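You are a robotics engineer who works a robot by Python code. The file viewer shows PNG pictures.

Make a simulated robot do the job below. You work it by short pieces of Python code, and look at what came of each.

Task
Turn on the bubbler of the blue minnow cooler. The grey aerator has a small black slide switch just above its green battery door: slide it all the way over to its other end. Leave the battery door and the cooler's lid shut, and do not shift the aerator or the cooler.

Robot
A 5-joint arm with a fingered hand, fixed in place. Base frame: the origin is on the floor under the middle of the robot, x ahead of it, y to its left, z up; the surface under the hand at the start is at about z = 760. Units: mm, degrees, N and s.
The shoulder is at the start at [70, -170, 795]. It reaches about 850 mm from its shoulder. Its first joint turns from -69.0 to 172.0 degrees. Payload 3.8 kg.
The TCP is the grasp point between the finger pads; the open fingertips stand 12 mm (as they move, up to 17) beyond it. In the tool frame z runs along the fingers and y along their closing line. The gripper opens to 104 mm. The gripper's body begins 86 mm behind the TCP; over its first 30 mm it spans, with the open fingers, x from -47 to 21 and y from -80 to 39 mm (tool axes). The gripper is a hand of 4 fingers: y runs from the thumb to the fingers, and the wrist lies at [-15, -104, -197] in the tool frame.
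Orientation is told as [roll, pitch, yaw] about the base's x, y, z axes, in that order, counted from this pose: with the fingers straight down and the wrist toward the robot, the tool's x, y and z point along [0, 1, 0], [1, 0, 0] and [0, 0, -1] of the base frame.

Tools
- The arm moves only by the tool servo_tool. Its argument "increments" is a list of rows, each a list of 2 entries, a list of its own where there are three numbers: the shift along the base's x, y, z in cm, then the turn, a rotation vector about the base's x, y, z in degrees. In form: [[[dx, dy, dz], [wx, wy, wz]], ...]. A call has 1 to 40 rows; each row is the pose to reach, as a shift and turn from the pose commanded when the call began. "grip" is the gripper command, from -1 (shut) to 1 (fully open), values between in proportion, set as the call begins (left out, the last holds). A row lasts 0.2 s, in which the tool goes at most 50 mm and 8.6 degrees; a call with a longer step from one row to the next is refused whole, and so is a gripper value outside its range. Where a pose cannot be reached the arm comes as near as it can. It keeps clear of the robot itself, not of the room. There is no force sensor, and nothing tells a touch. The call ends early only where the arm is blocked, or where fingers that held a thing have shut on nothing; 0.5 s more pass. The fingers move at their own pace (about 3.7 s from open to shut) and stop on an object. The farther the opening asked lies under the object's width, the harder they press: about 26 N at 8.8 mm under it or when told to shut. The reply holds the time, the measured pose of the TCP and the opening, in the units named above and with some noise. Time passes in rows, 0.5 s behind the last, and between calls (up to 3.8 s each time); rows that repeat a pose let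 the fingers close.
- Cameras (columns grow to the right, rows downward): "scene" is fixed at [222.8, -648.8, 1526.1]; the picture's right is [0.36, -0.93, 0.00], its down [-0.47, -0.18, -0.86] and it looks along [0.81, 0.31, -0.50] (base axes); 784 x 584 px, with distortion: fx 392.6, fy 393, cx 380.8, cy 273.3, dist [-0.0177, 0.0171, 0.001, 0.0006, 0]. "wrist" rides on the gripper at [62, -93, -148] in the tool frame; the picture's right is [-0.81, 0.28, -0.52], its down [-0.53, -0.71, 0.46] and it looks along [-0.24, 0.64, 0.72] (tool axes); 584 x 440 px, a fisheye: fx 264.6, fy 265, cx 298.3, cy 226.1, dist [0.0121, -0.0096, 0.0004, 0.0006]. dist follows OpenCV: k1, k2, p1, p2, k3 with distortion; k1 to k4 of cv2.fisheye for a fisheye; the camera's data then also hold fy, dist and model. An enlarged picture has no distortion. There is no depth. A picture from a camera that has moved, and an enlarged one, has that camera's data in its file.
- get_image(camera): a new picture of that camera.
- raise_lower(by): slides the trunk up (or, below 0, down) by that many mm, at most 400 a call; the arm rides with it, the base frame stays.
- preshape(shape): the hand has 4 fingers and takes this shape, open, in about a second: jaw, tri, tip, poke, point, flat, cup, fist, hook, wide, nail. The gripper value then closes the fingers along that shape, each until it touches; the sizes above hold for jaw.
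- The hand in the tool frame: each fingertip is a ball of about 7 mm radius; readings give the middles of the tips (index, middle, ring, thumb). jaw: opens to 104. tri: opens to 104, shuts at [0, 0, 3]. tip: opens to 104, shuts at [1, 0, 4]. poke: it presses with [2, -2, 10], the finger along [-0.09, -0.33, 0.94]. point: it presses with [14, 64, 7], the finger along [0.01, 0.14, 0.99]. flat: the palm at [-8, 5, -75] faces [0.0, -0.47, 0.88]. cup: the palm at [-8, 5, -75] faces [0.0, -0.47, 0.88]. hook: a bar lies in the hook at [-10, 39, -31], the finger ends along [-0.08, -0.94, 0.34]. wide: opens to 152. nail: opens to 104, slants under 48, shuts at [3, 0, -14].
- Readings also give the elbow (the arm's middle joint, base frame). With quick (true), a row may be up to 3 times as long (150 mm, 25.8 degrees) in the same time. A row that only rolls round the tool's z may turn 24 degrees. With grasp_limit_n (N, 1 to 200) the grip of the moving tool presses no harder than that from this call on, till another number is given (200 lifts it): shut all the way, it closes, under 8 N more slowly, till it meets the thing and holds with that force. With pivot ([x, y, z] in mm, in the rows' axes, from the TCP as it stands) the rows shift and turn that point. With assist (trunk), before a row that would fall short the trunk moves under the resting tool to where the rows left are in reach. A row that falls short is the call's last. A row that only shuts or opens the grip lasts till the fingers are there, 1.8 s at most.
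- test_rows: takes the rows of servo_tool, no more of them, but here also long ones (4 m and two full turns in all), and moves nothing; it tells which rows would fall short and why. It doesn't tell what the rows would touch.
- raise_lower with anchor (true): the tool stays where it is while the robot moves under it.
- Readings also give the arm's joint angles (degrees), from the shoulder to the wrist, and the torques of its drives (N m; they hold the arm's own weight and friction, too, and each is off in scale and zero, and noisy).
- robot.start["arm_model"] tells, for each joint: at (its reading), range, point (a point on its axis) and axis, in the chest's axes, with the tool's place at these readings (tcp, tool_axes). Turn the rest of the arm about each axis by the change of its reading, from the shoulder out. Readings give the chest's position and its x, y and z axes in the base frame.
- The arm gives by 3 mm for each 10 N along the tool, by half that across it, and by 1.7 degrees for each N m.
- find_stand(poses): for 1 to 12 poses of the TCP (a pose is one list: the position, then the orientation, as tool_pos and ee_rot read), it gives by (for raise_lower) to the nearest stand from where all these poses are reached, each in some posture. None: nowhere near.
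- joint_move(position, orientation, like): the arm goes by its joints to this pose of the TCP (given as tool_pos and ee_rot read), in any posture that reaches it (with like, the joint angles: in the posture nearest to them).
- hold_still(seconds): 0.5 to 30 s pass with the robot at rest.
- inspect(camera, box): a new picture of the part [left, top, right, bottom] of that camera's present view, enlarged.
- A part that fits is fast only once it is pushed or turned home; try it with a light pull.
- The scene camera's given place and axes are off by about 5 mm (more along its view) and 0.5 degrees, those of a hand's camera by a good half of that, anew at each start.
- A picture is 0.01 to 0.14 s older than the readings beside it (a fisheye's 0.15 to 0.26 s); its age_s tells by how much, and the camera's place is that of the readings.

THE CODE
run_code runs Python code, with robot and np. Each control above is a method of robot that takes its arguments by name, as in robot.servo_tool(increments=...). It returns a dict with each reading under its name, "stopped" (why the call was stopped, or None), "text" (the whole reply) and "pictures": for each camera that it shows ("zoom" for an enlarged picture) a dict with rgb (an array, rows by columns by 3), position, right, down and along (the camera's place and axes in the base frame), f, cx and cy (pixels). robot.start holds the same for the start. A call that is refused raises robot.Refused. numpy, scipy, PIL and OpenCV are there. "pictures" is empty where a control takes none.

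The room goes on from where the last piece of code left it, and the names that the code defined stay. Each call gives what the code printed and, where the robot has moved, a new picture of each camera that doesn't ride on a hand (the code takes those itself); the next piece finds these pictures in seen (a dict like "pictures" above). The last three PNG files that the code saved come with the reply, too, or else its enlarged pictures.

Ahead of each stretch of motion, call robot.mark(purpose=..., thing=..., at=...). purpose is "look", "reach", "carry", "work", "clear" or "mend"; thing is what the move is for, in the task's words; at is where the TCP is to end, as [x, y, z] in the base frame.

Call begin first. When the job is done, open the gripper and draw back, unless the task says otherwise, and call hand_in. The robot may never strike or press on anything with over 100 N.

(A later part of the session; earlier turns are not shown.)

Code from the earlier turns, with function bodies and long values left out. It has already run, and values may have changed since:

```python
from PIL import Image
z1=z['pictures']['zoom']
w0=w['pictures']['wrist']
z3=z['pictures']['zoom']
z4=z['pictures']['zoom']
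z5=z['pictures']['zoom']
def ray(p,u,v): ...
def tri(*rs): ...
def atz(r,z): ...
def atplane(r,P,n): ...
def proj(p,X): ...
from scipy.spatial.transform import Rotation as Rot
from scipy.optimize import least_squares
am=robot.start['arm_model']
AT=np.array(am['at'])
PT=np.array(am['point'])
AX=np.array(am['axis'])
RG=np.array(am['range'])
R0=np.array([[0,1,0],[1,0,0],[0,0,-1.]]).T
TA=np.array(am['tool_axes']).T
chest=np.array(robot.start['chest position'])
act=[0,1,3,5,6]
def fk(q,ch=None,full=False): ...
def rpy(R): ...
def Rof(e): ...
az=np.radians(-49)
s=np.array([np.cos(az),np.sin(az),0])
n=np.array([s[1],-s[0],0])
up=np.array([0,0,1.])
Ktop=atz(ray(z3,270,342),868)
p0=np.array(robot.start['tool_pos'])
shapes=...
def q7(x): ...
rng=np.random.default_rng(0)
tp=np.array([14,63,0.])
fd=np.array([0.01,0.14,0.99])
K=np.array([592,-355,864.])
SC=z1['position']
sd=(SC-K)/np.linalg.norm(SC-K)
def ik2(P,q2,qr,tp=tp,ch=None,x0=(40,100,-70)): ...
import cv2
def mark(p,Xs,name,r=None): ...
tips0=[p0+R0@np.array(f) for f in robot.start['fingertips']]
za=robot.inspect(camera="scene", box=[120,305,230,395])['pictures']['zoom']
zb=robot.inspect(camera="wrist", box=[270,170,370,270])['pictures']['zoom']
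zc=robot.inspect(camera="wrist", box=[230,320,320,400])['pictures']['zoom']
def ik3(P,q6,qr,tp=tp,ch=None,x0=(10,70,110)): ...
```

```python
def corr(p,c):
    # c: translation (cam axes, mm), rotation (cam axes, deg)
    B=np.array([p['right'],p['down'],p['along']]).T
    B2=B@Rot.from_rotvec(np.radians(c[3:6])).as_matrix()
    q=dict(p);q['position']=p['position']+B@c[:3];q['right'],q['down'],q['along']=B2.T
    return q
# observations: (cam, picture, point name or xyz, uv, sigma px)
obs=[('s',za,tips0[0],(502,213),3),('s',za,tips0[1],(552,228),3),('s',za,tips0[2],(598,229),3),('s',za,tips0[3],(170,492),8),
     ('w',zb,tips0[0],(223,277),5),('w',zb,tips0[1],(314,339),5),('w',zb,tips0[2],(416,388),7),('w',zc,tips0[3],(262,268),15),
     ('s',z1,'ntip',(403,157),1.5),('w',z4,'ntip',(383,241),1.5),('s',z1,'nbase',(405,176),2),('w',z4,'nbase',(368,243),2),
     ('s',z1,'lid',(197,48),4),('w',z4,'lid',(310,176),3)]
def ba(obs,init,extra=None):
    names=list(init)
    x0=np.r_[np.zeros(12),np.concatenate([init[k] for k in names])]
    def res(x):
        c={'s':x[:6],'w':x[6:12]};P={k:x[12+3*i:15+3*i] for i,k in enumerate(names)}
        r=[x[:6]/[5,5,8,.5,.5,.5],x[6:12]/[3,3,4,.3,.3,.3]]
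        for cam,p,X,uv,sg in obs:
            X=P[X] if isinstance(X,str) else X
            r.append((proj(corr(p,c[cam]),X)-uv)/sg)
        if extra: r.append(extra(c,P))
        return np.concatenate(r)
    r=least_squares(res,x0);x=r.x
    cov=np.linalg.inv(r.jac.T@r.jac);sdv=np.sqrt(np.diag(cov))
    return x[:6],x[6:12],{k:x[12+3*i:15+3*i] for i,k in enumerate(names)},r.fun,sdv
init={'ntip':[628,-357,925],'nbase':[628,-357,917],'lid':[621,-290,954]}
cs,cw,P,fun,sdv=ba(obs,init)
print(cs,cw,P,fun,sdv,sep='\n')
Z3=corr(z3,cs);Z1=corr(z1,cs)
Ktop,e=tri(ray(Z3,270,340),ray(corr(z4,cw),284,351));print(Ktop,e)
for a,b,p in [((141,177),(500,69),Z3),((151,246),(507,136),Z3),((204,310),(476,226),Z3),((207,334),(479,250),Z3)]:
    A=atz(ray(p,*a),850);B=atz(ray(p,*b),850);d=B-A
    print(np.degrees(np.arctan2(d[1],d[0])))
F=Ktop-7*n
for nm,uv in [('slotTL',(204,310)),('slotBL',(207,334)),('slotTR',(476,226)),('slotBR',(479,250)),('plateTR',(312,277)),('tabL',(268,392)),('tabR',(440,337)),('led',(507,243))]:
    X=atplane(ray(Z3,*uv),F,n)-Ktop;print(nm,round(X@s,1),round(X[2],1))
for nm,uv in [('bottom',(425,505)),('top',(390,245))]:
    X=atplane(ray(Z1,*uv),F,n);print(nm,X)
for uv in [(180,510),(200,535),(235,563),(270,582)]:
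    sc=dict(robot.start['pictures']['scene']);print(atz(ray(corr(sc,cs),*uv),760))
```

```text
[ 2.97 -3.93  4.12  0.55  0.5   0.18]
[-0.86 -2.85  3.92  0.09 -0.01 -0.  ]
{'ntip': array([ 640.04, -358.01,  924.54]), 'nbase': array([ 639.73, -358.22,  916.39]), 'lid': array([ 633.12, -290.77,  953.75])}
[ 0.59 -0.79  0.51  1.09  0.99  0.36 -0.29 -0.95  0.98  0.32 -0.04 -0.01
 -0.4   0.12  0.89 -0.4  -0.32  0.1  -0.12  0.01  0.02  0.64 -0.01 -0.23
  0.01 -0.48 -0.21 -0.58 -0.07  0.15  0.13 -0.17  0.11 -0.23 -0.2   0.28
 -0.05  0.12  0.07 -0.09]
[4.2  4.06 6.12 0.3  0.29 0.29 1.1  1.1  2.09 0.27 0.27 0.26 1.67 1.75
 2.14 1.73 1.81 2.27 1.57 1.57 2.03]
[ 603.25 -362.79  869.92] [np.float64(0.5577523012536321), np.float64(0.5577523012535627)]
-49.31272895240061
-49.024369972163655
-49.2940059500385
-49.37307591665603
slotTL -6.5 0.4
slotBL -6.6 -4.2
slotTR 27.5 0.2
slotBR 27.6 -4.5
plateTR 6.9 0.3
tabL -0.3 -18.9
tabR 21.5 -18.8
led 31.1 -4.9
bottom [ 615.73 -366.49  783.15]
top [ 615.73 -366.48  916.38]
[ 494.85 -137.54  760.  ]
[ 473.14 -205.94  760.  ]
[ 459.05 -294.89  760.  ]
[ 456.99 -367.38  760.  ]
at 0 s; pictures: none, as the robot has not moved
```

```python
az=np.radians(-49.25);s=np.array([np.cos(az),np.sin(az),0]);n=np.array([s[1],-s[0],0])
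O=Ktop-8*n-3.5*up   # on the face, at the knob's middle
B=np.array([s,n,up]).T
def W(a): return O+B@np.array(a,float)
def L(X): return (np.array(X)-O)@B
boxes={'aer':([-25,-46,-85],[47,0,60]),'cooler':([-40,-330,-107],[150,-45,92])}
def bdist(X,b):
    l=L(X);return np.linalg.norm(np.maximum(np.maximum(np.array(b[0])-l,l-np.array(b[1])),0),axis=-1)
g=np.array([[x,y,z] for x in np.linspace(-47,27,6) for y in np.linspace(-52,41,6) for z in np.linspace(-129,-12,6)])
fing=np.array([tp-fd*t for t in (0,10,20,30,40)])
for q2,qr in [(30,60),(33,60),(33,70),(35,70),(40,70),(30,75)]:
  for tgt in [(-24,30,10),(-13,8.5,1),(11,8.5,1)]:
    q,c=ik2(W(tgt),q2,qr);p,R,pts=fk(q,None,True)
    print(q[act].round(0),round(c,2),rpy(R).round(0),'m',-n@R,'s',s@R,'cam',L(p+R@[62,-93,-148]).round(0),[bdist(p+g@R.T,b).min().round(0) for b in boxes.values()],(p+g@R.T)[:,2].min().round(0))
qA,_=ik2(W((-24,30,10)),33,65)
pA,RA=fk(qA)
print(robot.find_stand(poses=[list(pA)+list(rpy(RA))])['text'])
for t in np.linspace(0,1,15):
    q=AT+(qA-AT)*t;p,R,pts=fk(q,None,True)
    print(round(t,2),p.round(0),L(p+R@tp).round(0),[bdist(p+g@R.T,b).min().round(0) for b in boxes.values()],[bdist(p+fing@R.T,b).min().round(0) for b in boxes.values()],'elb',pts[3].round(0),'wr',pts[5].round(0))
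```

```text
[  50.   30.  135. -112.   60.] 0.0 [ 47. -28. -64.] m [ 0.75 -0.23  0.62] s [-0.15  0.85  0.5 ] cam [-238.   50.   57.] [np.float64(34.0), np.float64(68.0)] 791.0
[  45.   30.  133. -102.   60.] 0.0 [ 47. -32. -62.] m [ 0.75 -0.19  0.64] s [-0.23  0.83  0.51] cam [-229.   38.   35.] [np.float64(15.0), np.float64(47.0)] 776.0
[  48.   30.  128. -102.   60.] 0.0 [ 46. -29. -63.] m [ 0.76 -0.21  0.62] s [-0.17  0.85  0.5 ] cam [-204.   31.   46.] [np.float64(1.0), np.float64(39.0)] 781.0
[  45.   33.  137. -104.   60.] 0.0 [ 46. -34. -63.] m [ 0.77 -0.2   0.61] s [-0.23  0.8   0.55] cam [-242.   53.   35.] [np.float64(35.0), np.float64(69.0)] 782.0
[ 41.  33. 134. -94.  60.] 0.0 [ 47. -37. -60.] m [ 0.76 -0.15  0.63] s [-0.3   0.78  0.55] cam [-230.   42.   15.] [np.float64(16.0), np.float64(47.0)] 769.0
[ 43.  33. 129. -94.  60.] 0.0 [ 46. -35. -62.] m [ 0.77 -0.18  0.62] s [-0.25  0.8   0.55] cam [-207.   35.   23.] [np.float64(2.0), np.float64(41.0)] 772.0
[  43.   33.  138. -102.   70.] 0.0 [ 56. -29. -68.] m [ 0.66 -0.28  0.69] s [-0.2   0.83  0.53] cam [-240.   57.   41.] [np.float64(35.0), np.float64(69.0)] 782.0
[ 39.  33. 134. -92.  70.] 0.0 [ 57. -32. -66.] m [ 0.65 -0.24  0.72] s [-0.27  0.81  0.52] cam [-229.   46.   21.] [np.float64(16.0), np.float64(47.0)] 769.0
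[ 42.  33. 130. -92.  70.] 0.0 [ 56. -30. -67.] m [ 0.66 -0.26  0.7 ] s [-0.22  0.82  0.52] cam [-205.   39.   29.] [np.float64(2.0), np.float64(38.0)] 772.0
[ 41.  35. 138. -98.  70.] 0.0 [ 56. -33. -67.] m [ 0.67 -0.26  0.69] s [-0.25  0.8   0.55] cam [-242.   59.   30.] [np.float64(35.0), np.float64(69.0)] 778.0
[ 37.  35. 135. -88.  70.] 0.0 [ 56. -35. -65.] m [ 0.66 -0.22  0.71] s [-0.32  0.79  0.53] cam [-229.   48.   10.] [np.float64(16.0), np.float64(47.0)] 765.0
[ 39.  35. 130. -87.  70.] 0.0 [ 56. -34. -66.] m [ 0.67 -0.24  0.7 ] s [-0.28  0.8   0.54] cam [-206.   42.   17.] [np.float64(3.0), np.float64(39.0)] 767.0
[ 35.  40. 139. -89.  70.] 0.0 [ 54. -40. -65.] m [ 0.71 -0.21  0.67] s [-0.34  0.74  0.58] cam [-242.   64.    6.] [np.float64(36.0), np.float64(70.0)] 770.0
[ 32.  40. 135. -79.  70.] 0.0 [ 54. -43. -62.] m [ 0.69 -0.16  0.7 ] s [-0.41  0.72  0.56] cam [-228.   55.  -12.] [np.float64(16.0), np.float64(49.0)] 758.0
[ 33.  40. 130. -77.  70.] 0.0 [ 54. -42. -63.] m [ 0.7  -0.18  0.69] s [-0.38  0.73  0.57] cam [-205.   49.   -8.] [np.float64(4.0), np.float64(42.0)] 759.0
[  48.   30.  136. -108.   75.] 0.0 [ 60. -21. -71.] m [ 0.58 -0.35  0.74] s [-0.1   0.87  0.48] cam [-236.   57.   64.] [np.float64(35.0), np.float64(68.0)] 792.0
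[ 43.  30. 134. -98.  75.] 0.0 [ 61. -24. -69.] m [ 0.58 -0.3   0.76] s [-0.17  0.86  0.48] cam [-226.   45.   43.] [np.float64(15.0), np.float64(46.0)] 778.0
[ 46.  30. 129. -98.  75.] 0.0 [ 59. -21. -70.] m [ 0.59 -0.33  0.74] s [-0.11  0.87  0.48] cam [-201.   38.   53.] [np.float64(2.0), np.float64(36.0)] 782.0
by: 0.0
0.0 [ 588. -118. 1061.] [-165. -197.  195.] [np.float64(205.0), np.float64(148.0)] [np.float64(246.0), np.float64(162.0)] elb [ 325. -149. 1022.] wr [ 483. -133. 1258.]
0.07 [ 613. -141. 1047.] [-125. -198.  185.] [np.float64(175.0), np.float64(115.0)] [np.float64(221.0), np.float64(126.0)] elb [ 347. -165.  995.] wr [ 497. -161. 1237.]
0.14 [ 635. -166. 1031.] [ -87. -193.  172.] [np.float64(144.0), np.float64(85.0)] [np.float64(195.0), np.float64(93.0)] elb [ 366. -180.  966.] wr [ 507. -187. 1213.]
0.21 [ 652. -192. 1012.] [ -52. -184.  157.] [np.float64(112.0), np.float64(59.0)] [np.float64(171.0), np.float64(66.0)] elb [ 381. -195.  934.] wr [ 513. -211. 1187.]
0.29 [ 664. -219.  993.] [ -20. -170.  140.] [np.float64(80.0), np.float64(33.0)] [np.float64(148.0), np.float64(48.0)] elb [ 392. -211.  901.] wr [ 514. -232. 1158.]
0.36 [ 671. -245.  972.] [   8. -152.  123.] [np.float64(48.0), np.float64(6.0)] [np.float64(123.0), np.float64(31.0)] elb [ 399. -226.  867.] wr [ 510. -250. 1129.]
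0.43 [ 672. -269.  952.] [  30. -132.  105.] [np.float64(18.0), np.float64(0.0)] [np.float64(97.0), np.float64(13.0)] elb [ 402. -241.  833.] wr [ 503. -264. 1098.]
0.5 [ 669. -291.  933.] [  46. -109.   88.] [np.float64(0.0), np.float64(0.0)] [np.float64(68.0), np.float64(0.0)] elb [ 401. -256.  799.] wr [ 492. -274. 1068.]
0.57 [ 661. -309.  914.] [ 55. -85.  73.] [np.float64(0.0), np.float64(0.0)] [np.float64(39.0), np.float64(0.0)] elb [ 395. -271.  766.] wr [ 477. -281. 1039.]
0.64 [ 649. -323.  897.] [ 58. -61.  59.] [np.float64(0.0), np.float64(0.0)] [np.float64(13.0), np.float64(0.0)] elb [ 386. -285.  734.] wr [ 460. -283. 1009.]
0.71 [ 633. -333.  882.] [ 54. -38.  46.] [np.float64(0.0), np.float64(0.0)] [np.float64(0.0), np.float64(7.0)] elb [ 372. -300.  704.] wr [ 439. -282.  981.]
0.79 [ 615. -338.  868.] [ 43. -17.  36.] [np.float64(0.0), np.float64(11.0)] [np.float64(0.0), np.float64(28.0)] elb [ 356. -314.  676.] wr [ 416. -278.  953.]
0.86 [ 593. -337.  856.] [27.  1. 26.] [np.float64(0.0), np.float64(29.0)] [np.float64(1.0), np.float64(46.0)] elb [ 336. -328.  652.] wr [ 391. -271.  925.]
0.93 [ 569. -330.  845.] [ 4. 17. 18.] [np.float64(10.0), np.float64(48.0)] [np.float64(17.0), np.float64(62.0)] elb [ 315. -341.  630.] wr [ 364. -262.  899.]
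1.0 [ 543. -319.  834.] [-24.  30.  10.] [np.float64(35.0), np.float64(69.0)] [np.float64(30.0), np.float64(75.0)] elb [ 291. -354.  612.] wr [ 334. -251.  874.]
at 0 s; pictures: scene
```

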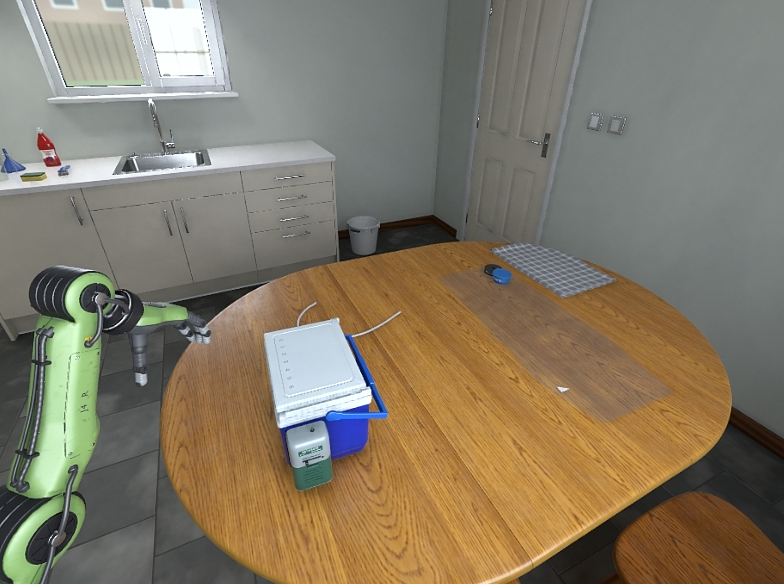

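```python
def projf(p,X):
    v=np.array(X)-p['position'];x,y,z=v@p['right'],v@p['down'],v@p['along']
    r=np.hypot(x,y);th=np.arctan2(r,z);k=p['dist'];td=th*(1+k[0]*th**2+k[1]*th**4+k[2]*th**6+k[3]*th**8)
    return np.array([p['cx']+p['f']*td*x/r,p['cy']+p['fy']*td*y/r])
sc=robot.start['pictures']['scene']
for X in [(291,-354,612),(291,-354,540),(291,-354,0),(400,-300,700)]:
    print(X,projf(w0,X),proj(sc,X))
Image.fromarray(robot.inspect(camera="wrist", box=[100,340,400,440])['pictures']['zoom']['rgb']).save('a.png')
Image.fromarray(robot.inspect(camera="scene", box=[60,440,300,584])['pictures']['zoom']['rgb']).save('b.png')
qA,_=ik2(W((-24,28,8)),31,62)
ts=np.linspace(0,1,31)
def bez(x,t):
    a,d=AT[act].copy(),qA[act];a[3]=-115;b,c=x[:5],x[5:]
    return q7((1-t)**3*a+3*t*(1-t)**2*b+3*t*t*(1-t)*c+t**3*d)
def res(x):
    r=[];Ps=[];qs=[]
    for t in ts:
        q=bez(x,t);p,R,pts=fk(q,None,True);H=p+np.r_[g,fing]@R.T
        need=28+32*min(1,(1-t)*4)
        r+= [3*max(0,need-bdist(H,b).min()) for b in boxes.values()]
        # forearm against the table's edge
        fa=np.array([pts[3]+(pts[5]-pts[3])*u for u in np.linspace(0,1,5)])
        d=np.hypot(np.maximum(455-fa[:,0],0),np.maximum(np.abs(fa[:,2]-745)-15,0)).min()
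        r.append(3*max(0,110-d))
        Ps.append(p+R@tp);qs.append(q[act])
    return np.r_[r,np.diff(Ps,axis=0).ravel(),2*np.diff(qs,axis=0).ravel()]
x0=np.r_[AT[act]*2/3+qA[act]/3,AT[act]/3+qA[act]*2/3]
lo=np.tile(RG[act,0]+[0,0,0,1,0],2);hi=np.tile(RG[act,1],2)
sol=least_squares(res,np.clip(x0,lo,hi),bounds=(lo,hi));xb=sol.x
for t in np.linspace(0,1,16):
    q=bez(xb,t);p,R,pts=fk(q,None,True);H=p+np.r_[g,fing]@R.T
    print(round(t,2),q[act].round(0),p.round(0),L(p+R@tp).round(0),[int(bdist(H,b).min()) for b in boxes.values()],'elb',pts[3].round(0),'wr',pts[5].round(0))
N=18
u=np.linspace(0,1,N+1)[1:];tt=0.5-0.5*np.cos(np.pi*u)
pS,RS=fk(AT)
rows=[]
for t in tt:
    p,R=fk(bez(xb,t));rows.append([list((p-pS)/10),list(np.degrees(Rot.from_matrix(R@RS.T).as_rotvec()))])
print(np.linalg.norm(np.diff(np.array(rows),axis=0),axis=2).max(0))
print(robot.test_rows(increments=rows)['text'])
```

```text
(291, -354, 612) [242.49 486.86] [219.32 728.72]
(291, -354, 540) [232.27 476.49] [228.4  741.08]
(291, -354, 0) [193.06 430.65] [273.62 802.61]
(400, -300, 700) [249.84 452.76] [227.71 606.89]
0.0 [ 127.   -3.   25. -115.    3.] [ 588. -118. 1061.] [-165. -197.  195.] [205, 147] elb [ 325. -149. 1022.] wr [ 483. -133. 1258.]
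0.07 [ 125.   -0.   31. -115.    1.] [ 596. -153. 1066.] [-132. -179.  204.] [186, 136] elb [ 334. -169. 1012.] wr [ 480. -169. 1257.]
0.13 [ 122.    4.   37. -115.   -0.] [ 603. -195. 1068.] [ -94. -156.  209.] [167, 127] elb [ 344. -192.  998.] wr [ 475. -209. 1251.]
0.2 [ 118.    8.   44. -114.   -1.] [ 607. -241. 1064.] [ -54. -127.  210.] [151, 117] elb [ 354. -217.  980.] wr [ 468. -249. 1239.]
0.27 [ 114.   13.   52. -114.   -2.] [ 608. -288. 1057.] [-14. -93. 207.] [134, 109] elb [ 362. -243.  957.] wr [ 457. -286. 1222.]
0.33 [ 109.   17.   60. -114.   -1.] [ 603. -334. 1046.] [ 21. -55. 199.] [122, 99] elb [ 368. -269.  931.] wr [ 443. -318. 1201.]
0.4 [ 104.   21.   68. -114.   -0.] [ 594. -375. 1032.] [ 49. -16. 189.] [108, 97] elb [ 370. -293.  902.] wr [ 427. -341. 1177.]
0.47 [  99.   25.   77. -114.    2.] [ 581. -408. 1017.] [ 68.  21. 178.] [97, 105] elb [ 369. -315.  872.] wr [ 410. -355. 1151.]
0.53 [  93.   29.   86. -113.    5.] [ 567. -431. 1001.] [ 78.  53. 166.] [94, 116] elb [ 365. -335.  841.] wr [ 394. -359. 1124.]
0.6 [  87.   32.   95. -113.    9.] [ 554. -444.  985.] [ 79.  76. 154.] [93, 126] elb [ 359. -351.  810.] wr [ 380. -355. 1094.]
0.67 [  81.   35.  103. -112.   15.] [ 544. -445.  968.] [ 72.  89. 141.] [90, 130] elb [ 351. -363.  780.] wr [ 369. -343. 1063.]
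0.73 [  74.   36.  111. -112.   21.] [ 538. -435.  949.] [ 59.  92. 125.] [83, 126] elb [ 342. -370.  749.] wr [ 360. -327. 1030.]
0.8 [  68.   37.  119. -111.   29.] [ 536. -416.  926.] [ 42.  84. 105.] [71, 114] elb [ 333. -373.  719.] wr [ 353. -308.  996.]
0.87 [  61.   36.  125. -110.   39.] [ 538. -389.  900.] [22. 69. 79.] [55, 98] elb [ 324. -370.  688.] wr [ 347. -288.  959.]
0.93 [  54.   34.  131. -109.   50.] [ 540. -355.  868.] [-0. 50. 47.] [40, 81] elb [ 315. -361.  655.] wr [ 342. -268.  923.]
1.0 [  47.   31.  136. -108.   62.] [ 543. -317.  834.] [-24.  28.   8.] [27, 66] elb [ 305. -344.  619.] wr [ 336. -249.  886.]
[5.62 8.86]
every row is in reach
fingertips at the last pose, as now bent (base frame): [[568.0, -359.0, 865.0], [562.0, -370.0, 854.0], [551.0, -381.0, 845.0], [521.0, -271.0, 804.0]]
at 0 s; pictures: scene, a.png, b.png
```

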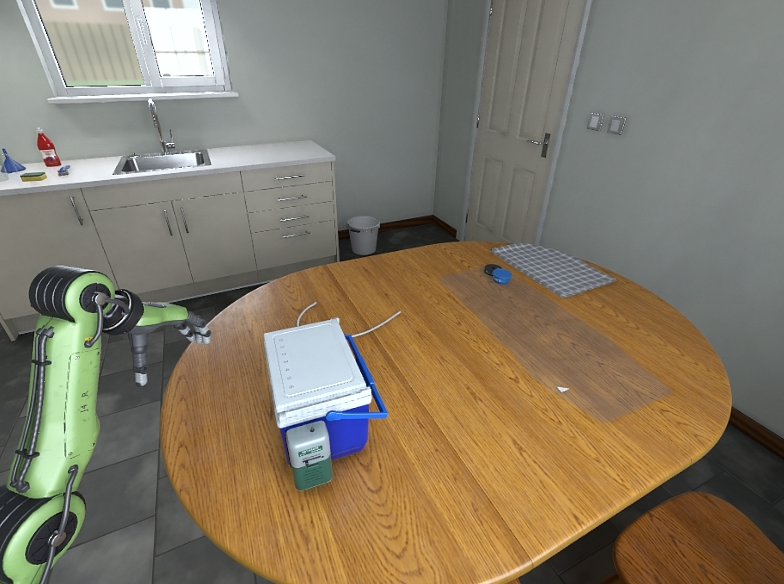

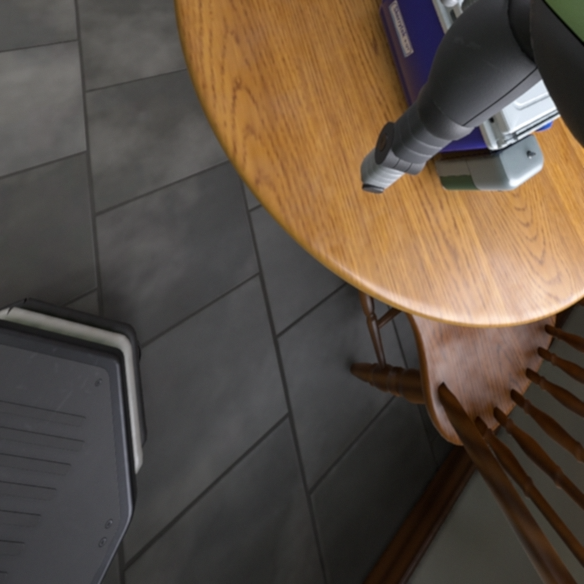

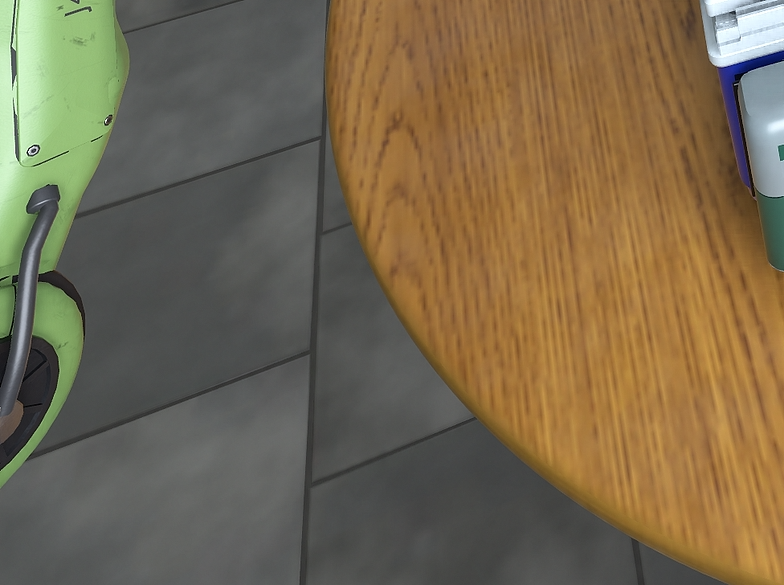

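```python
zz=robot.inspect(camera="wrist", box=[100,340,400,440])['pictures']['zoom']
print('chair foot',atz(ray(zz,353,368),0),'seat corner',atz(ray(zz,440,425),450))
print('table edge',[atz(ray(corr(zz,cw),*uv),755).round(0) for uv in [(200,105),(245,182),(300,245),(360,290),(420,316)]])
def res(x):
    r=[];Ps=[];qs=[]
    for t in ts:
        q=bez(x,t);p,R,pts=fk(q,None,True);H=p+np.r_[g,fing]@R.T
        need=26+34*min(1,(1-t)*4)
        r+= [3*max(0,need-bdist(H,b).min()) for b in boxes.values()]
        fa=np.array([pts[3]+(pts[5]-pts[3])*u for u in np.linspace(0,1,5)])
        d=np.hypot(np.maximum(455-fa[:,0],0),np.maximum(np.abs(fa[:,2]-745)-15,0)).min()
        r.append(10*max(0,102-d))
        Ps.append(np.r_[p,p+R@tp]);qs.append(q[act])
    return np.r_[r,np.diff(Ps,axis=0).ravel(),1.5*np.diff(qs,axis=0).ravel()]
xb=least_squares(res,xb,bounds=(lo,hi)).x
def timed(poses,N):
    d=[0]+[max(np.linalg.norm(b[0]-a[0])/50,np.degrees(Rot.from_matrix(b[1]@a[1].T).magnitude())/8.6) for a,b in zip(poses,poses[1:])]
    c=np.cumsum(d);v=np.minimum(1,np.minimum((np.arange(N)+.7)/3.5,(N-np.arange(N)-.4)/5.5));f=np.cumsum(v)/v.sum()
    return np.interp(f*c[-1],c,np.linspace(0,1,len(poses)))
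tt=timed([fk(bez(xb,t)) for t in np.linspace(0,1,101)],19)
rows=[]
for t in tt:
    q=bez(xb,t);p,R,pts=fk(q,None,True);H=p+np.r_[g,fing]@R.T
    rows.append([list((p-p0)/10),list(np.degrees(Rot.from_matrix(R@R0.T).as_rotvec()))])
    print(round(t,2),q[act].round(0),p.round(0),L(p+R@tp).round(0),[int(bdist(H,b).min()) for b in boxes.values()],'elb',pts[3].round(0))
print(np.linalg.norm(np.diff(np.array(rows),axis=0),axis=2).max(0))
print(robot.test_rows(increments=rows)['text'])
ze=robot.inspect(camera="scene", box=[0,460,160,584])['pictures']['zoom']
mark(corr(ze,cs),[np.array(robot.start['elbow'])],'a.png',60)
```

```text
chair foot [ 261.9  -683.22    0.  ] seat corner [ 310.15 -654.21  450.  ]
table edge [array([572.,  -8., 755.]), array([522., -97., 755.]), array([ 488., -184.,  755.]), array([ 470., -272.,  755.]), array([ 466., -359.,  755.])]
0.02 [ 126.   -3.   26. -115.    2.] [ 590. -126. 1062.] [-158. -193.  196.] [200, 144] elb [ 326. -154. 1020.]
0.06 [ 125.   -1.   29. -115.    0.] [ 594. -146. 1063.] [-141. -184.  199.] [189, 136] elb [ 331. -164. 1015.]
0.11 [ 123.    2.   33. -115.   -2.] [ 600. -177. 1064.] [-112. -168.  202.] [173, 127] elb [ 339. -182. 1006.]
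0.18 [ 120.    6.   39. -115.   -4.] [ 606. -218. 1062.] [ -76. -144.  204.] [155, 117] elb [ 348. -204.  991.]
0.24 [ 117.   10.   45. -114.   -4.] [ 609. -258. 1057.] [ -40. -117.  203.] [142, 110] elb [ 357. -226.  972.]
0.3 [ 113.   13.   53. -114.   -4.] [ 609. -299. 1050.] [ -6. -87. 199.] [128, 102] elb [ 364. -248.  951.]
0.36 [ 108.   17.   61. -114.   -3.] [ 605. -338. 1040.] [ 25. -53. 193.] [116, 93] elb [ 369. -271.  926.]
0.43 [ 103.   21.   69. -114.   -0.] [ 596. -375. 1027.] [ 50. -18. 184.] [102, 91] elb [ 372. -293.  897.]
0.49 [  98.   25.   78. -113.    3.] [ 585. -403. 1014.] [ 67.  16. 175.] [91, 98] elb [ 372. -313.  867.]
0.56 [  92.   28.   87. -113.    7.] [ 572. -423.  999.] [ 75.  45. 164.] [85, 107] elb [ 368. -331.  836.]
0.63 [  85.   32.   97. -113.   13.] [ 559. -432.  982.] [ 74.  67. 152.] [81, 114] elb [ 362. -347.  802.]
0.71 [  78.   34.  107. -112.   21.] [ 548. -428.  960.] [ 62.  79. 134.] [73, 115] elb [ 352. -360.  763.]
0.8 [  68.   35.  118. -111.   32.] [ 542. -407.  930.] [ 40.  75. 108.] [62, 104] elb [ 339. -366.  721.]
0.87 [  61.   35.  126. -110.   42.] [ 541. -379.  900.] [18. 62. 79.] [49, 90] elb [ 328. -365.  685.]
0.92 [  55.   34.  131. -109.   50.] [ 542. -355.  875.] [ 1. 49. 53.] [40, 80] elb [ 319. -359.  659.]
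0.96 [  51.   33.  134. -109.   55.] [ 542. -338.  857.] [-11.  40.  33.] [34, 73] elb [ 313. -354.  641.]
0.98 [  49.   32.  135. -108.   59.] [ 543. -326.  844.] [-18.  33.  19.] [32, 69] elb [ 308. -349.  629.]
1.0 [  48.   31.  136. -108.   61.] [ 543. -319.  837.] [-22.  29.  11.] [29, 67] elb [ 306. -345.  622.]
1.0 [  47.   31.  136. -108.   62.] [ 543. -317.  834.] [-24.  28.   8.] [27, 66] elb [ 305. -344.  619.]
[4.12 7.09]
every row is in reach
fingertips at the last pose, as now bent (base frame): [[569.0, -359.0, 865.0], [563.0, -371.0, 854.0], [552.0, -381.0, 846.0], [522.0, -271.0, 804.0]]
at 0 s; pictures: scene, a.png
```

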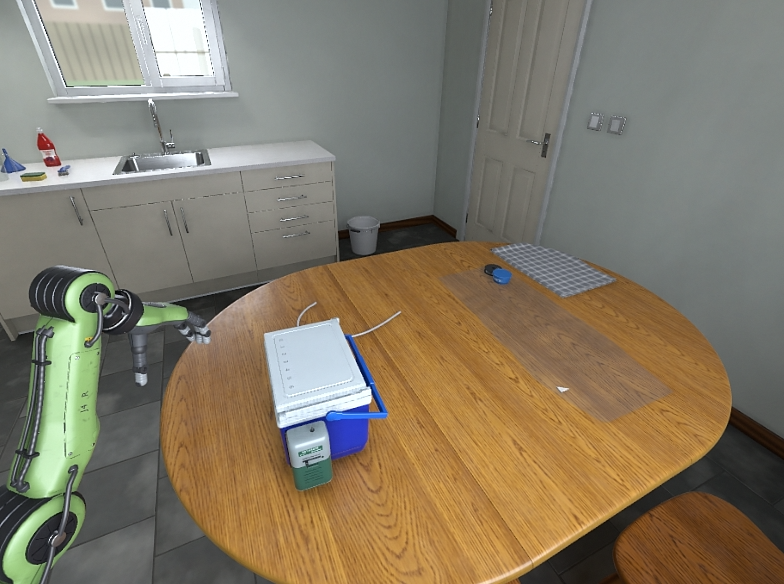

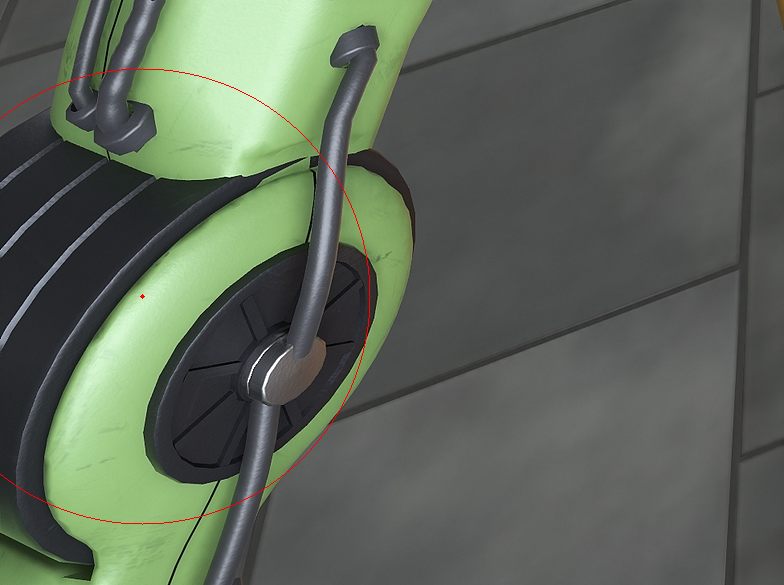

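```python
pA,RA=fk(qA)
robot.mark(purpose="reach",thing="the aerator's black slide switch",at=[float(v) for v in pA])
r=robot.preshape(shape="point");print(r['text'])
r1=robot.servo_tool(increments=rows);print(r1['text'])
w1=robot.get_image(camera="wrist")['pictures']['wrist']
Image.fromarray(w1['rgb']).save('w.png')
s1=robot.inspect(camera="scene", box=[250,430,350,505])['pictures']['zoom']
def tipsof(r):
    R=Rof(r['ee_rot']);return [np.array(r['tool_pos'])+R@np.array(f) for f in r['fingertips']]
print([L(t) for t in tipsof(r1)])
mark(corr(s1,cs),tipsof(r1)[:1],'a.png',7)
u=projf(w1,W((-10,14,0)));print(u)
v1=robot.inspect(camera="wrist", box=[int(u[0]-45),int(u[1]-45),int(u[0]+45),int(u[1]+45)])['pictures']['zoom']
mark(corr(v1,cw),tipsof(r1)[:1]+[Ktop],'b.png')
```

```text
time_s: 1.6
tool_pos: [586.9, -117.8, 1060.6]
ee_rot: [0.0, 0.0, 0.0]
finger_gap: 0.0
shape: point
fingertips: [[15.0, 66.0, -0.6], [-10.0, -6.7, -54.6], [-24.3, -8.6, -60.3], [17.8, 34.3, -28.6]]
joint angles: [126.8, -3.4, 0.0, 25.2, 0.0, -115.1, 3.4]
joint torques: [15.02, 1.58, 0.34, 2.84, 0.01, 0.53, 0.19]
elbow: [327.3, -147.7, 1021.8]
trunk travel left (down, up): [-247.0, 693.0]
chest position: [1.1, 0.1, 795.2]
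chest axes: [[1.0, 0.0, 0.0], [0.0, 1.0, 0.0001], [0.0, -0.0001, 1.0]]
time_s: 5.9
tool_pos: [542.2, -317.2, 834.3]
ee_rot: [48.6, -29.7, -64.6]
finger_gap: 0.0
shape: point
fingertips: [[13.6, 63.8, 0.1], [-10.0, -6.9, -58.3], [-24.9, -9.1, -63.0], [17.2, 30.3, -26.6]]
joint angles: [47.2, 31.0, 0.0, 136.4, 0.0, -107.8, 62.0]
joint torques: [12.03, 5.51, 0.01, -0.15, -0.01, 0.8, 0.19]
elbow: [304.2, -344.0, 618.3]
joints allow a turn about the tool's z of: [0.0, 0.0]
trunk travel left (down, up): [-247.0, 693.0]
chest position: [1.1, -0.0, 795.2]
chest axes: [[1.0, 0.0, 0.0], [0.0, 1.0, 0.0002], [0.0, -0.0002, 1.0]]
[array([-23.39,  29.08,   8.3 ]), array([-108.33,   67.38,   -8.56]), array([-109.86,   80.83,  -16.66]), array([-65.85,  35.73,   9.38])]
[290.43 211.09]
at 6 s; pictures: scene, w.png, a.png, b.png
```

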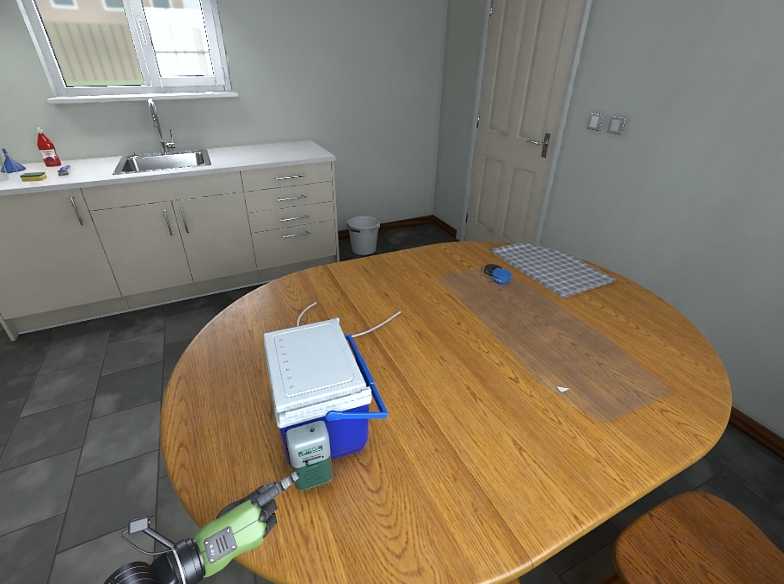

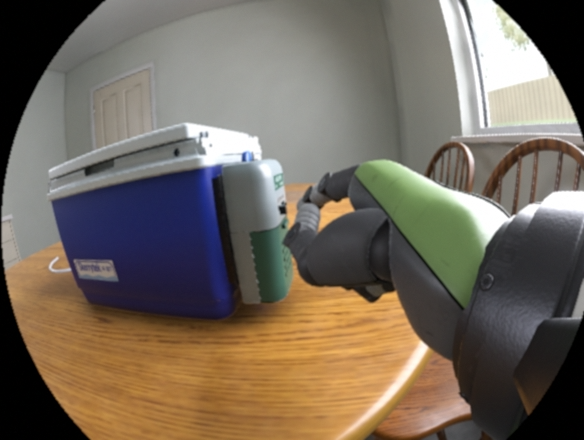

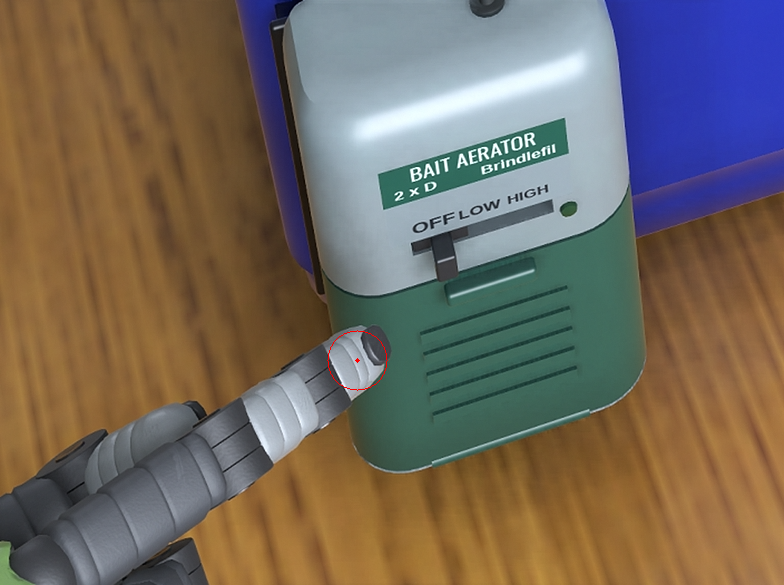

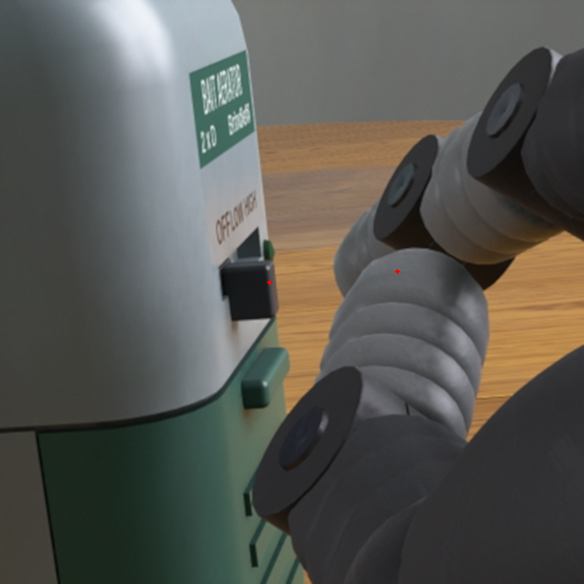

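```python
rr=robot.inspect(camera="wrist", box=[268,172,322,232]);print(rr['text'],list(rr))
v2=rr['pictures']['zoom'];print({k:v for k,v in v2.items() if k!='rgb'});print({k:v for k,v in v1.items() if k!='rgb'})
Image.fromarray(cv2.resize(np.clip((v2['rgb']/255.)**0.7*255,0,255).astype(np.uint8),None,fx=2,fy=2,interpolation=cv2.INTER_CUBIC)).save('b.png')
s2=robot.inspect(camera="scene", box=[278,445,334,487])['pictures']['zoom']
Image.fromarray(s2['rgb']).save('a.png');print(s2['f'])
```

```text
8.23 times; it has an f, cx and cy of its own ['stopped', 'text', '8.23 times; it has an f, cx and cy of its own', 'pictures']
{'position': array([ 413.9, -209.8,  913.6]), 'right': array([-0.68, -0.73, -0.09]), 'down': array([-0.13,  0.24, -0.96]), 'along': array([ 0.73, -0.64, -0.26]), 'f': 2178.6, 'cx': 319.7, 'cy': 494.4, 'age_s': 0.196}
{'position': array([ 413.9, -209.8,  913.6]), 'right': array([-0.68, -0.73, -0.09]), 'down': array([-0.13,  0.24, -0.96]), 'along': array([ 0.73, -0.64, -0.26]), 'f': 1670.0, 'cx': 346.5, 'cy': 391.2, 'age_s': 0.196}
5432.7
at 6 s; pictures: b.png, a.png
```

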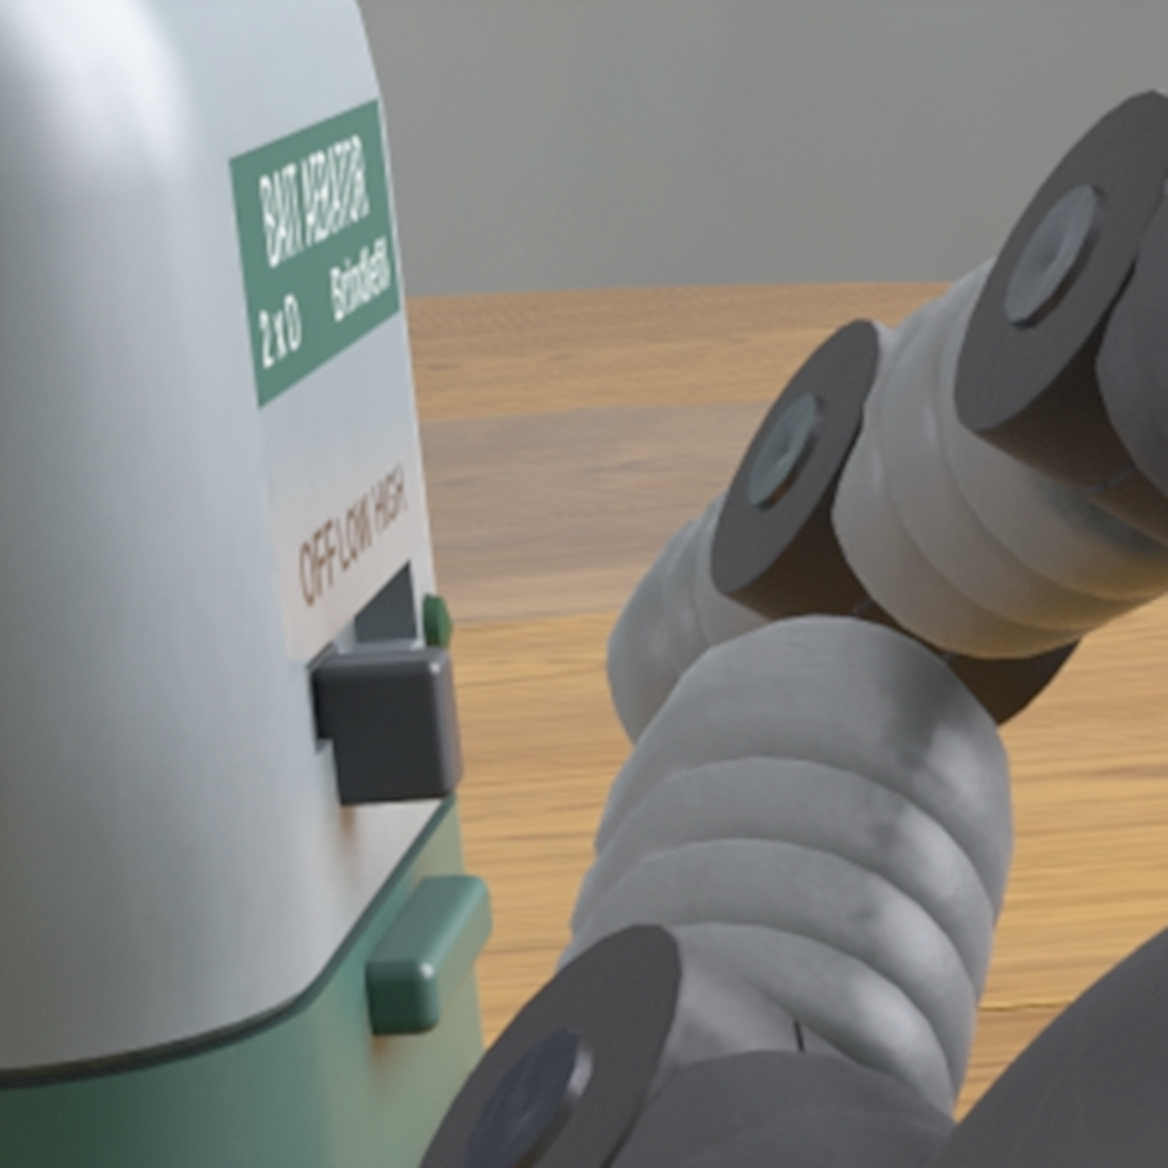

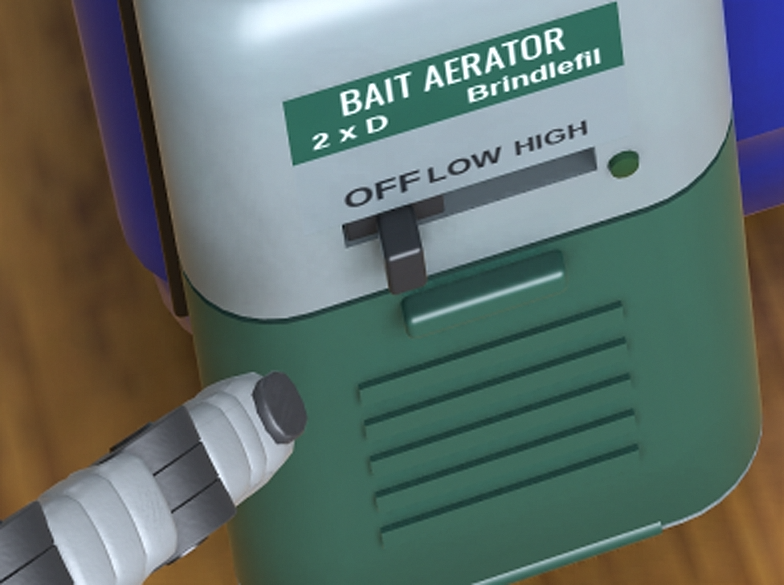

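```python
h=lambda u,v:((u-.5)/2,(v-.5)/2)
pairs={'lTL':((283,102),h(229,159)),'lTR':((617,2),h(377,99)),'lBL':((293,166),h(258,408)),'lBR':((624,63),h(400,310)),
 'sTL':((342,225),h(308,664)),'sBL':((345,247),h(317,752)),'sTR':((594,147),h(410,561)),'sBR':((597,169),h(417,640)),
 'kTL':((386,258),h(439,657)),'kBL':((390,295),h(454,801)),'tip':((250,428),h(746,662))}
obs2=list(obs);init2=dict(P)
for k,(a,b) in pairs.items():
    sg=3 if k[0] in 'kt' else 1.5
    obs2+=[('s',s2,k,a,sg),('w',v2,k,b,sg)];init2[k]=tri(ray(corr(s2,cs),*a),ray(corr(v2,cw),*b))[0]
t1=np.array(r1['tool_pos'])+Rof(r1['ee_rot'])@np.array([14,63.5,0.])
cs2,cw2,P2,fun,sdv=ba(obs2,init2,extra=lambda c,P:(P['tip']-t1)/0.8)
print(cs2,cw2,fun)
for k,v in P2.items(): print(k,v,L(v))
print('kinematic tip',L(t1))
```

```text
[ 2.16 -3.44  6.27  0.51  0.5   0.29] [-0.47 -2.79  4.48  0.07 -0.06  0.06] [ 0.43 -0.69  0.78  1.02  1.    0.58 -0.16 -0.93  1.12  0.24 -0.2   0.2
 -0.41  0.19  0.94 -0.35 -0.23  0.11 -0.2   0.21 -0.26  0.4  -0.21 -0.46
 -0.08 -0.65 -0.38 -0.46 -0.04  0.09  0.08 -0.11  0.13 -0.27 -0.24  0.33
 -0.05  0.1   0.06 -0.08  0.05  0.1  -0.08 -0.04 -0.06 -0.15  0.14  0.08
 -0.09 -0.21  0.17  0.1   0.17  0.43 -0.39 -0.22 -0.12 -0.32  0.26  0.15
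 -0.01 -0.03  0.02  0.01 -0.07 -0.18  0.17  0.1  -0.   -0.    0.    0.
  0.08  0.21 -0.17 -0.1   0.18  0.52 -0.43 -0.25 -0.07  0.    0.29  0.15
  0.65  0.35  0.46]
ntip [ 639.6  -357.2   924.82] [ 19.49 -23.19  58.4 ]
nbase [ 639.29 -357.4   916.69] [ 19.44 -22.82  50.27]
lid [ 632.79 -290.22  954.05] [-35.7  -61.75  87.63]
lTL [ 599.07 -349.98  901.16] [-12.44   2.8   34.75]
lTR [ 627.49 -383.19  901.15] [31.28  2.95 34.74]
lBL [ 599.   -349.95  888.38] [-12.51   2.83  21.96]
lBR [ 627.6  -383.17  888.43] [31.33  2.85 22.01]
sTL [ 602.19 -353.7   873.87] [-7.58  2.86  7.45]
sBL [ 602.24 -353.6   869.06] [-7.62  2.77  2.65]
sTR [ 624.22 -379.19  873.65] [26.11  2.81  7.23]
sBR [ 624.38 -379.15  868.75] [26.19  2.66  2.33]
kTL [ 600.5  -361.27  872.95] [-2.95  9.09  6.53]
kBL [ 600.45 -361.08  864.96] [-3.13  9.   -1.46]
tip [ 572.51 -358.07  875.25] [-23.64  28.21   8.84]
kinematic tip [-23.77  28.78   8.47]
at 6 s; pictures: none, as the robot has not moved
```

```python
tp=np.array([14,63.5,0.])
def ikmin(Pt,Rw,qs):
    def res(x):
        p,R=fk(q7(x));return np.r_[10*(p+R@tp-Pt),0.3*np.degrees(Rot.from_matrix(R@Rw.T).as_rotvec())]
    return q7(least_squares(res,qs[act],bounds=(RG[act,0],RG[act,1])).x)
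qc=qA.copy()
pc,Rc=fk(qc);off=P2['tip']-(pc+Rc@tp);print('offset',off)
def plan(pts,qc):
    pc,Rc=fk(qc);q=qc;rows=[]
    for a in pts:
        q=ikmin(W(a)-off,Rc,q);p,R=fk(q)
        rows.append([[float(v) for v in (p-pc)/10],[float(v) for v in np.degrees(Rot.from_matrix(R@Rc.T).as_rotvec())]])
    return rows,q
way=[(-22.6,25,7.8),(-20.6,19.5,6),(-18,14.5,4.3),(-15.3,11.7,3.3),(-13.5,10.9,3)]
rows2,qB=plan(way,qc);print(np.array(rows2).reshape(-1,6),qB)
t=robot.test_rows(increments=rows2);print(t['text'])
def look(r):
    sp=robot.inspect(camera="scene", box=[282,440,338,482])['pictures']['zoom']
    vp=robot.inspect(camera="wrist", box=[278,172,332,232])['pictures']['zoom']
    Image.fromarray(sp['rgb']).save('a.png')
    Image.fromarray(cv2.resize(np.clip((vp['rgb']/255.)**0.7*255,0,255).astype(np.uint8),None,fx=2,fy=2,interpolation=cv2.INTER_CUBIC)).save('b.png')
    print(r['text']);print('tips',[L(t) for t in tipsof(r)],'nominal',L(np.array(r['tool_pos'])+Rof(r['ee_rot'])@tp))
    for k in ['lTL','lBR','sTL','sTR','kTL']: print(k,proj(corr(sp,cs2),P2[k]),2*proj(corr(vp,cw2),P2[k])+.5)
    return sp,vp
if 'every row is in reach' in t['text']:
    robot.mark(purpose="reach",thing="the aerator's black slide switch",at=[float(v) for v in fk(qB)[0]])
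    r2=robot.servo_tool(increments=rows2);qc=qB
    s3,v3=look(r2)
```

```text
offset [-0.11 -0.01  0.59]
[[ 0.29  0.12 -0.1   0.05  0.03  0.33]
 [ 0.79  0.3  -0.27  0.13  0.09  0.87]
 [ 1.3   0.41 -0.43  0.2   0.14  1.31]
 [ 1.68  0.38 -0.53  0.23  0.16  1.48]
 [ 1.86  0.3  -0.56  0.23  0.16  1.47]] [  46.54   29.51    0.    133.2     0.   -103.87   61.47]
every row is in reach
fingertips at the last pose, as now bent (base frame): [[592.0, -355.0, 869.0], [507.0, -318.0, 852.0], [495.0, -326.0, 845.0], [558.0, -329.0, 870.0]]
time_s: 7.2
tool_pos: [561.2, -315.2, 828.5]
ee_rot: [48.4, -29.5, -63.0]
finger_gap: 0.0
shape: point
fingertips: [[13.6, 63.8, 0.1], [-10.0, -6.9, -58.3], [-24.9, -9.1, -63.0], [17.2, 30.3, -26.6]]
joint angles: [46.6, 29.5, 0.0, 132.9, 0.0, -103.6, 61.4]
joint torques: [12.26, 4.83, 0.38, 0.64, -0.02, 0.87, 0.22]
elbow: [307.5, -337.0, 614.2]
joints allow a turn about the tool's z of: [0.0, 0.0]
trunk travel left (down, up): [-247.0, 693.0]
chest position: [1.2, -0.0, 795.2]
chest axes: [[1.0, 0.0, -0.0001], [0.0, 1.0, 0.0002], [0.0001, -0.0002, 1.0]]
tips [array([-12.23,  11.96,   2.29]), array([-96.21,  52.5 , -14.14]), array([-97.42,  66.01, -22.2 ]), array([-54.5 ,  19.71,   3.57])] nominal [-12.62  11.67   2.46]
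lTL [227.57 171.35] [357.56  22.79]
lBR [568.76 132.84] [502.18 200.15]
sTL [286.31 293.71] [428.68 564.25]
sTR [538.4  215.93] [513.31 465.04]
kTL [330.73 327.83] [562.24 557.58]
at 7 s; pictures: scene, a.png, b.png
```

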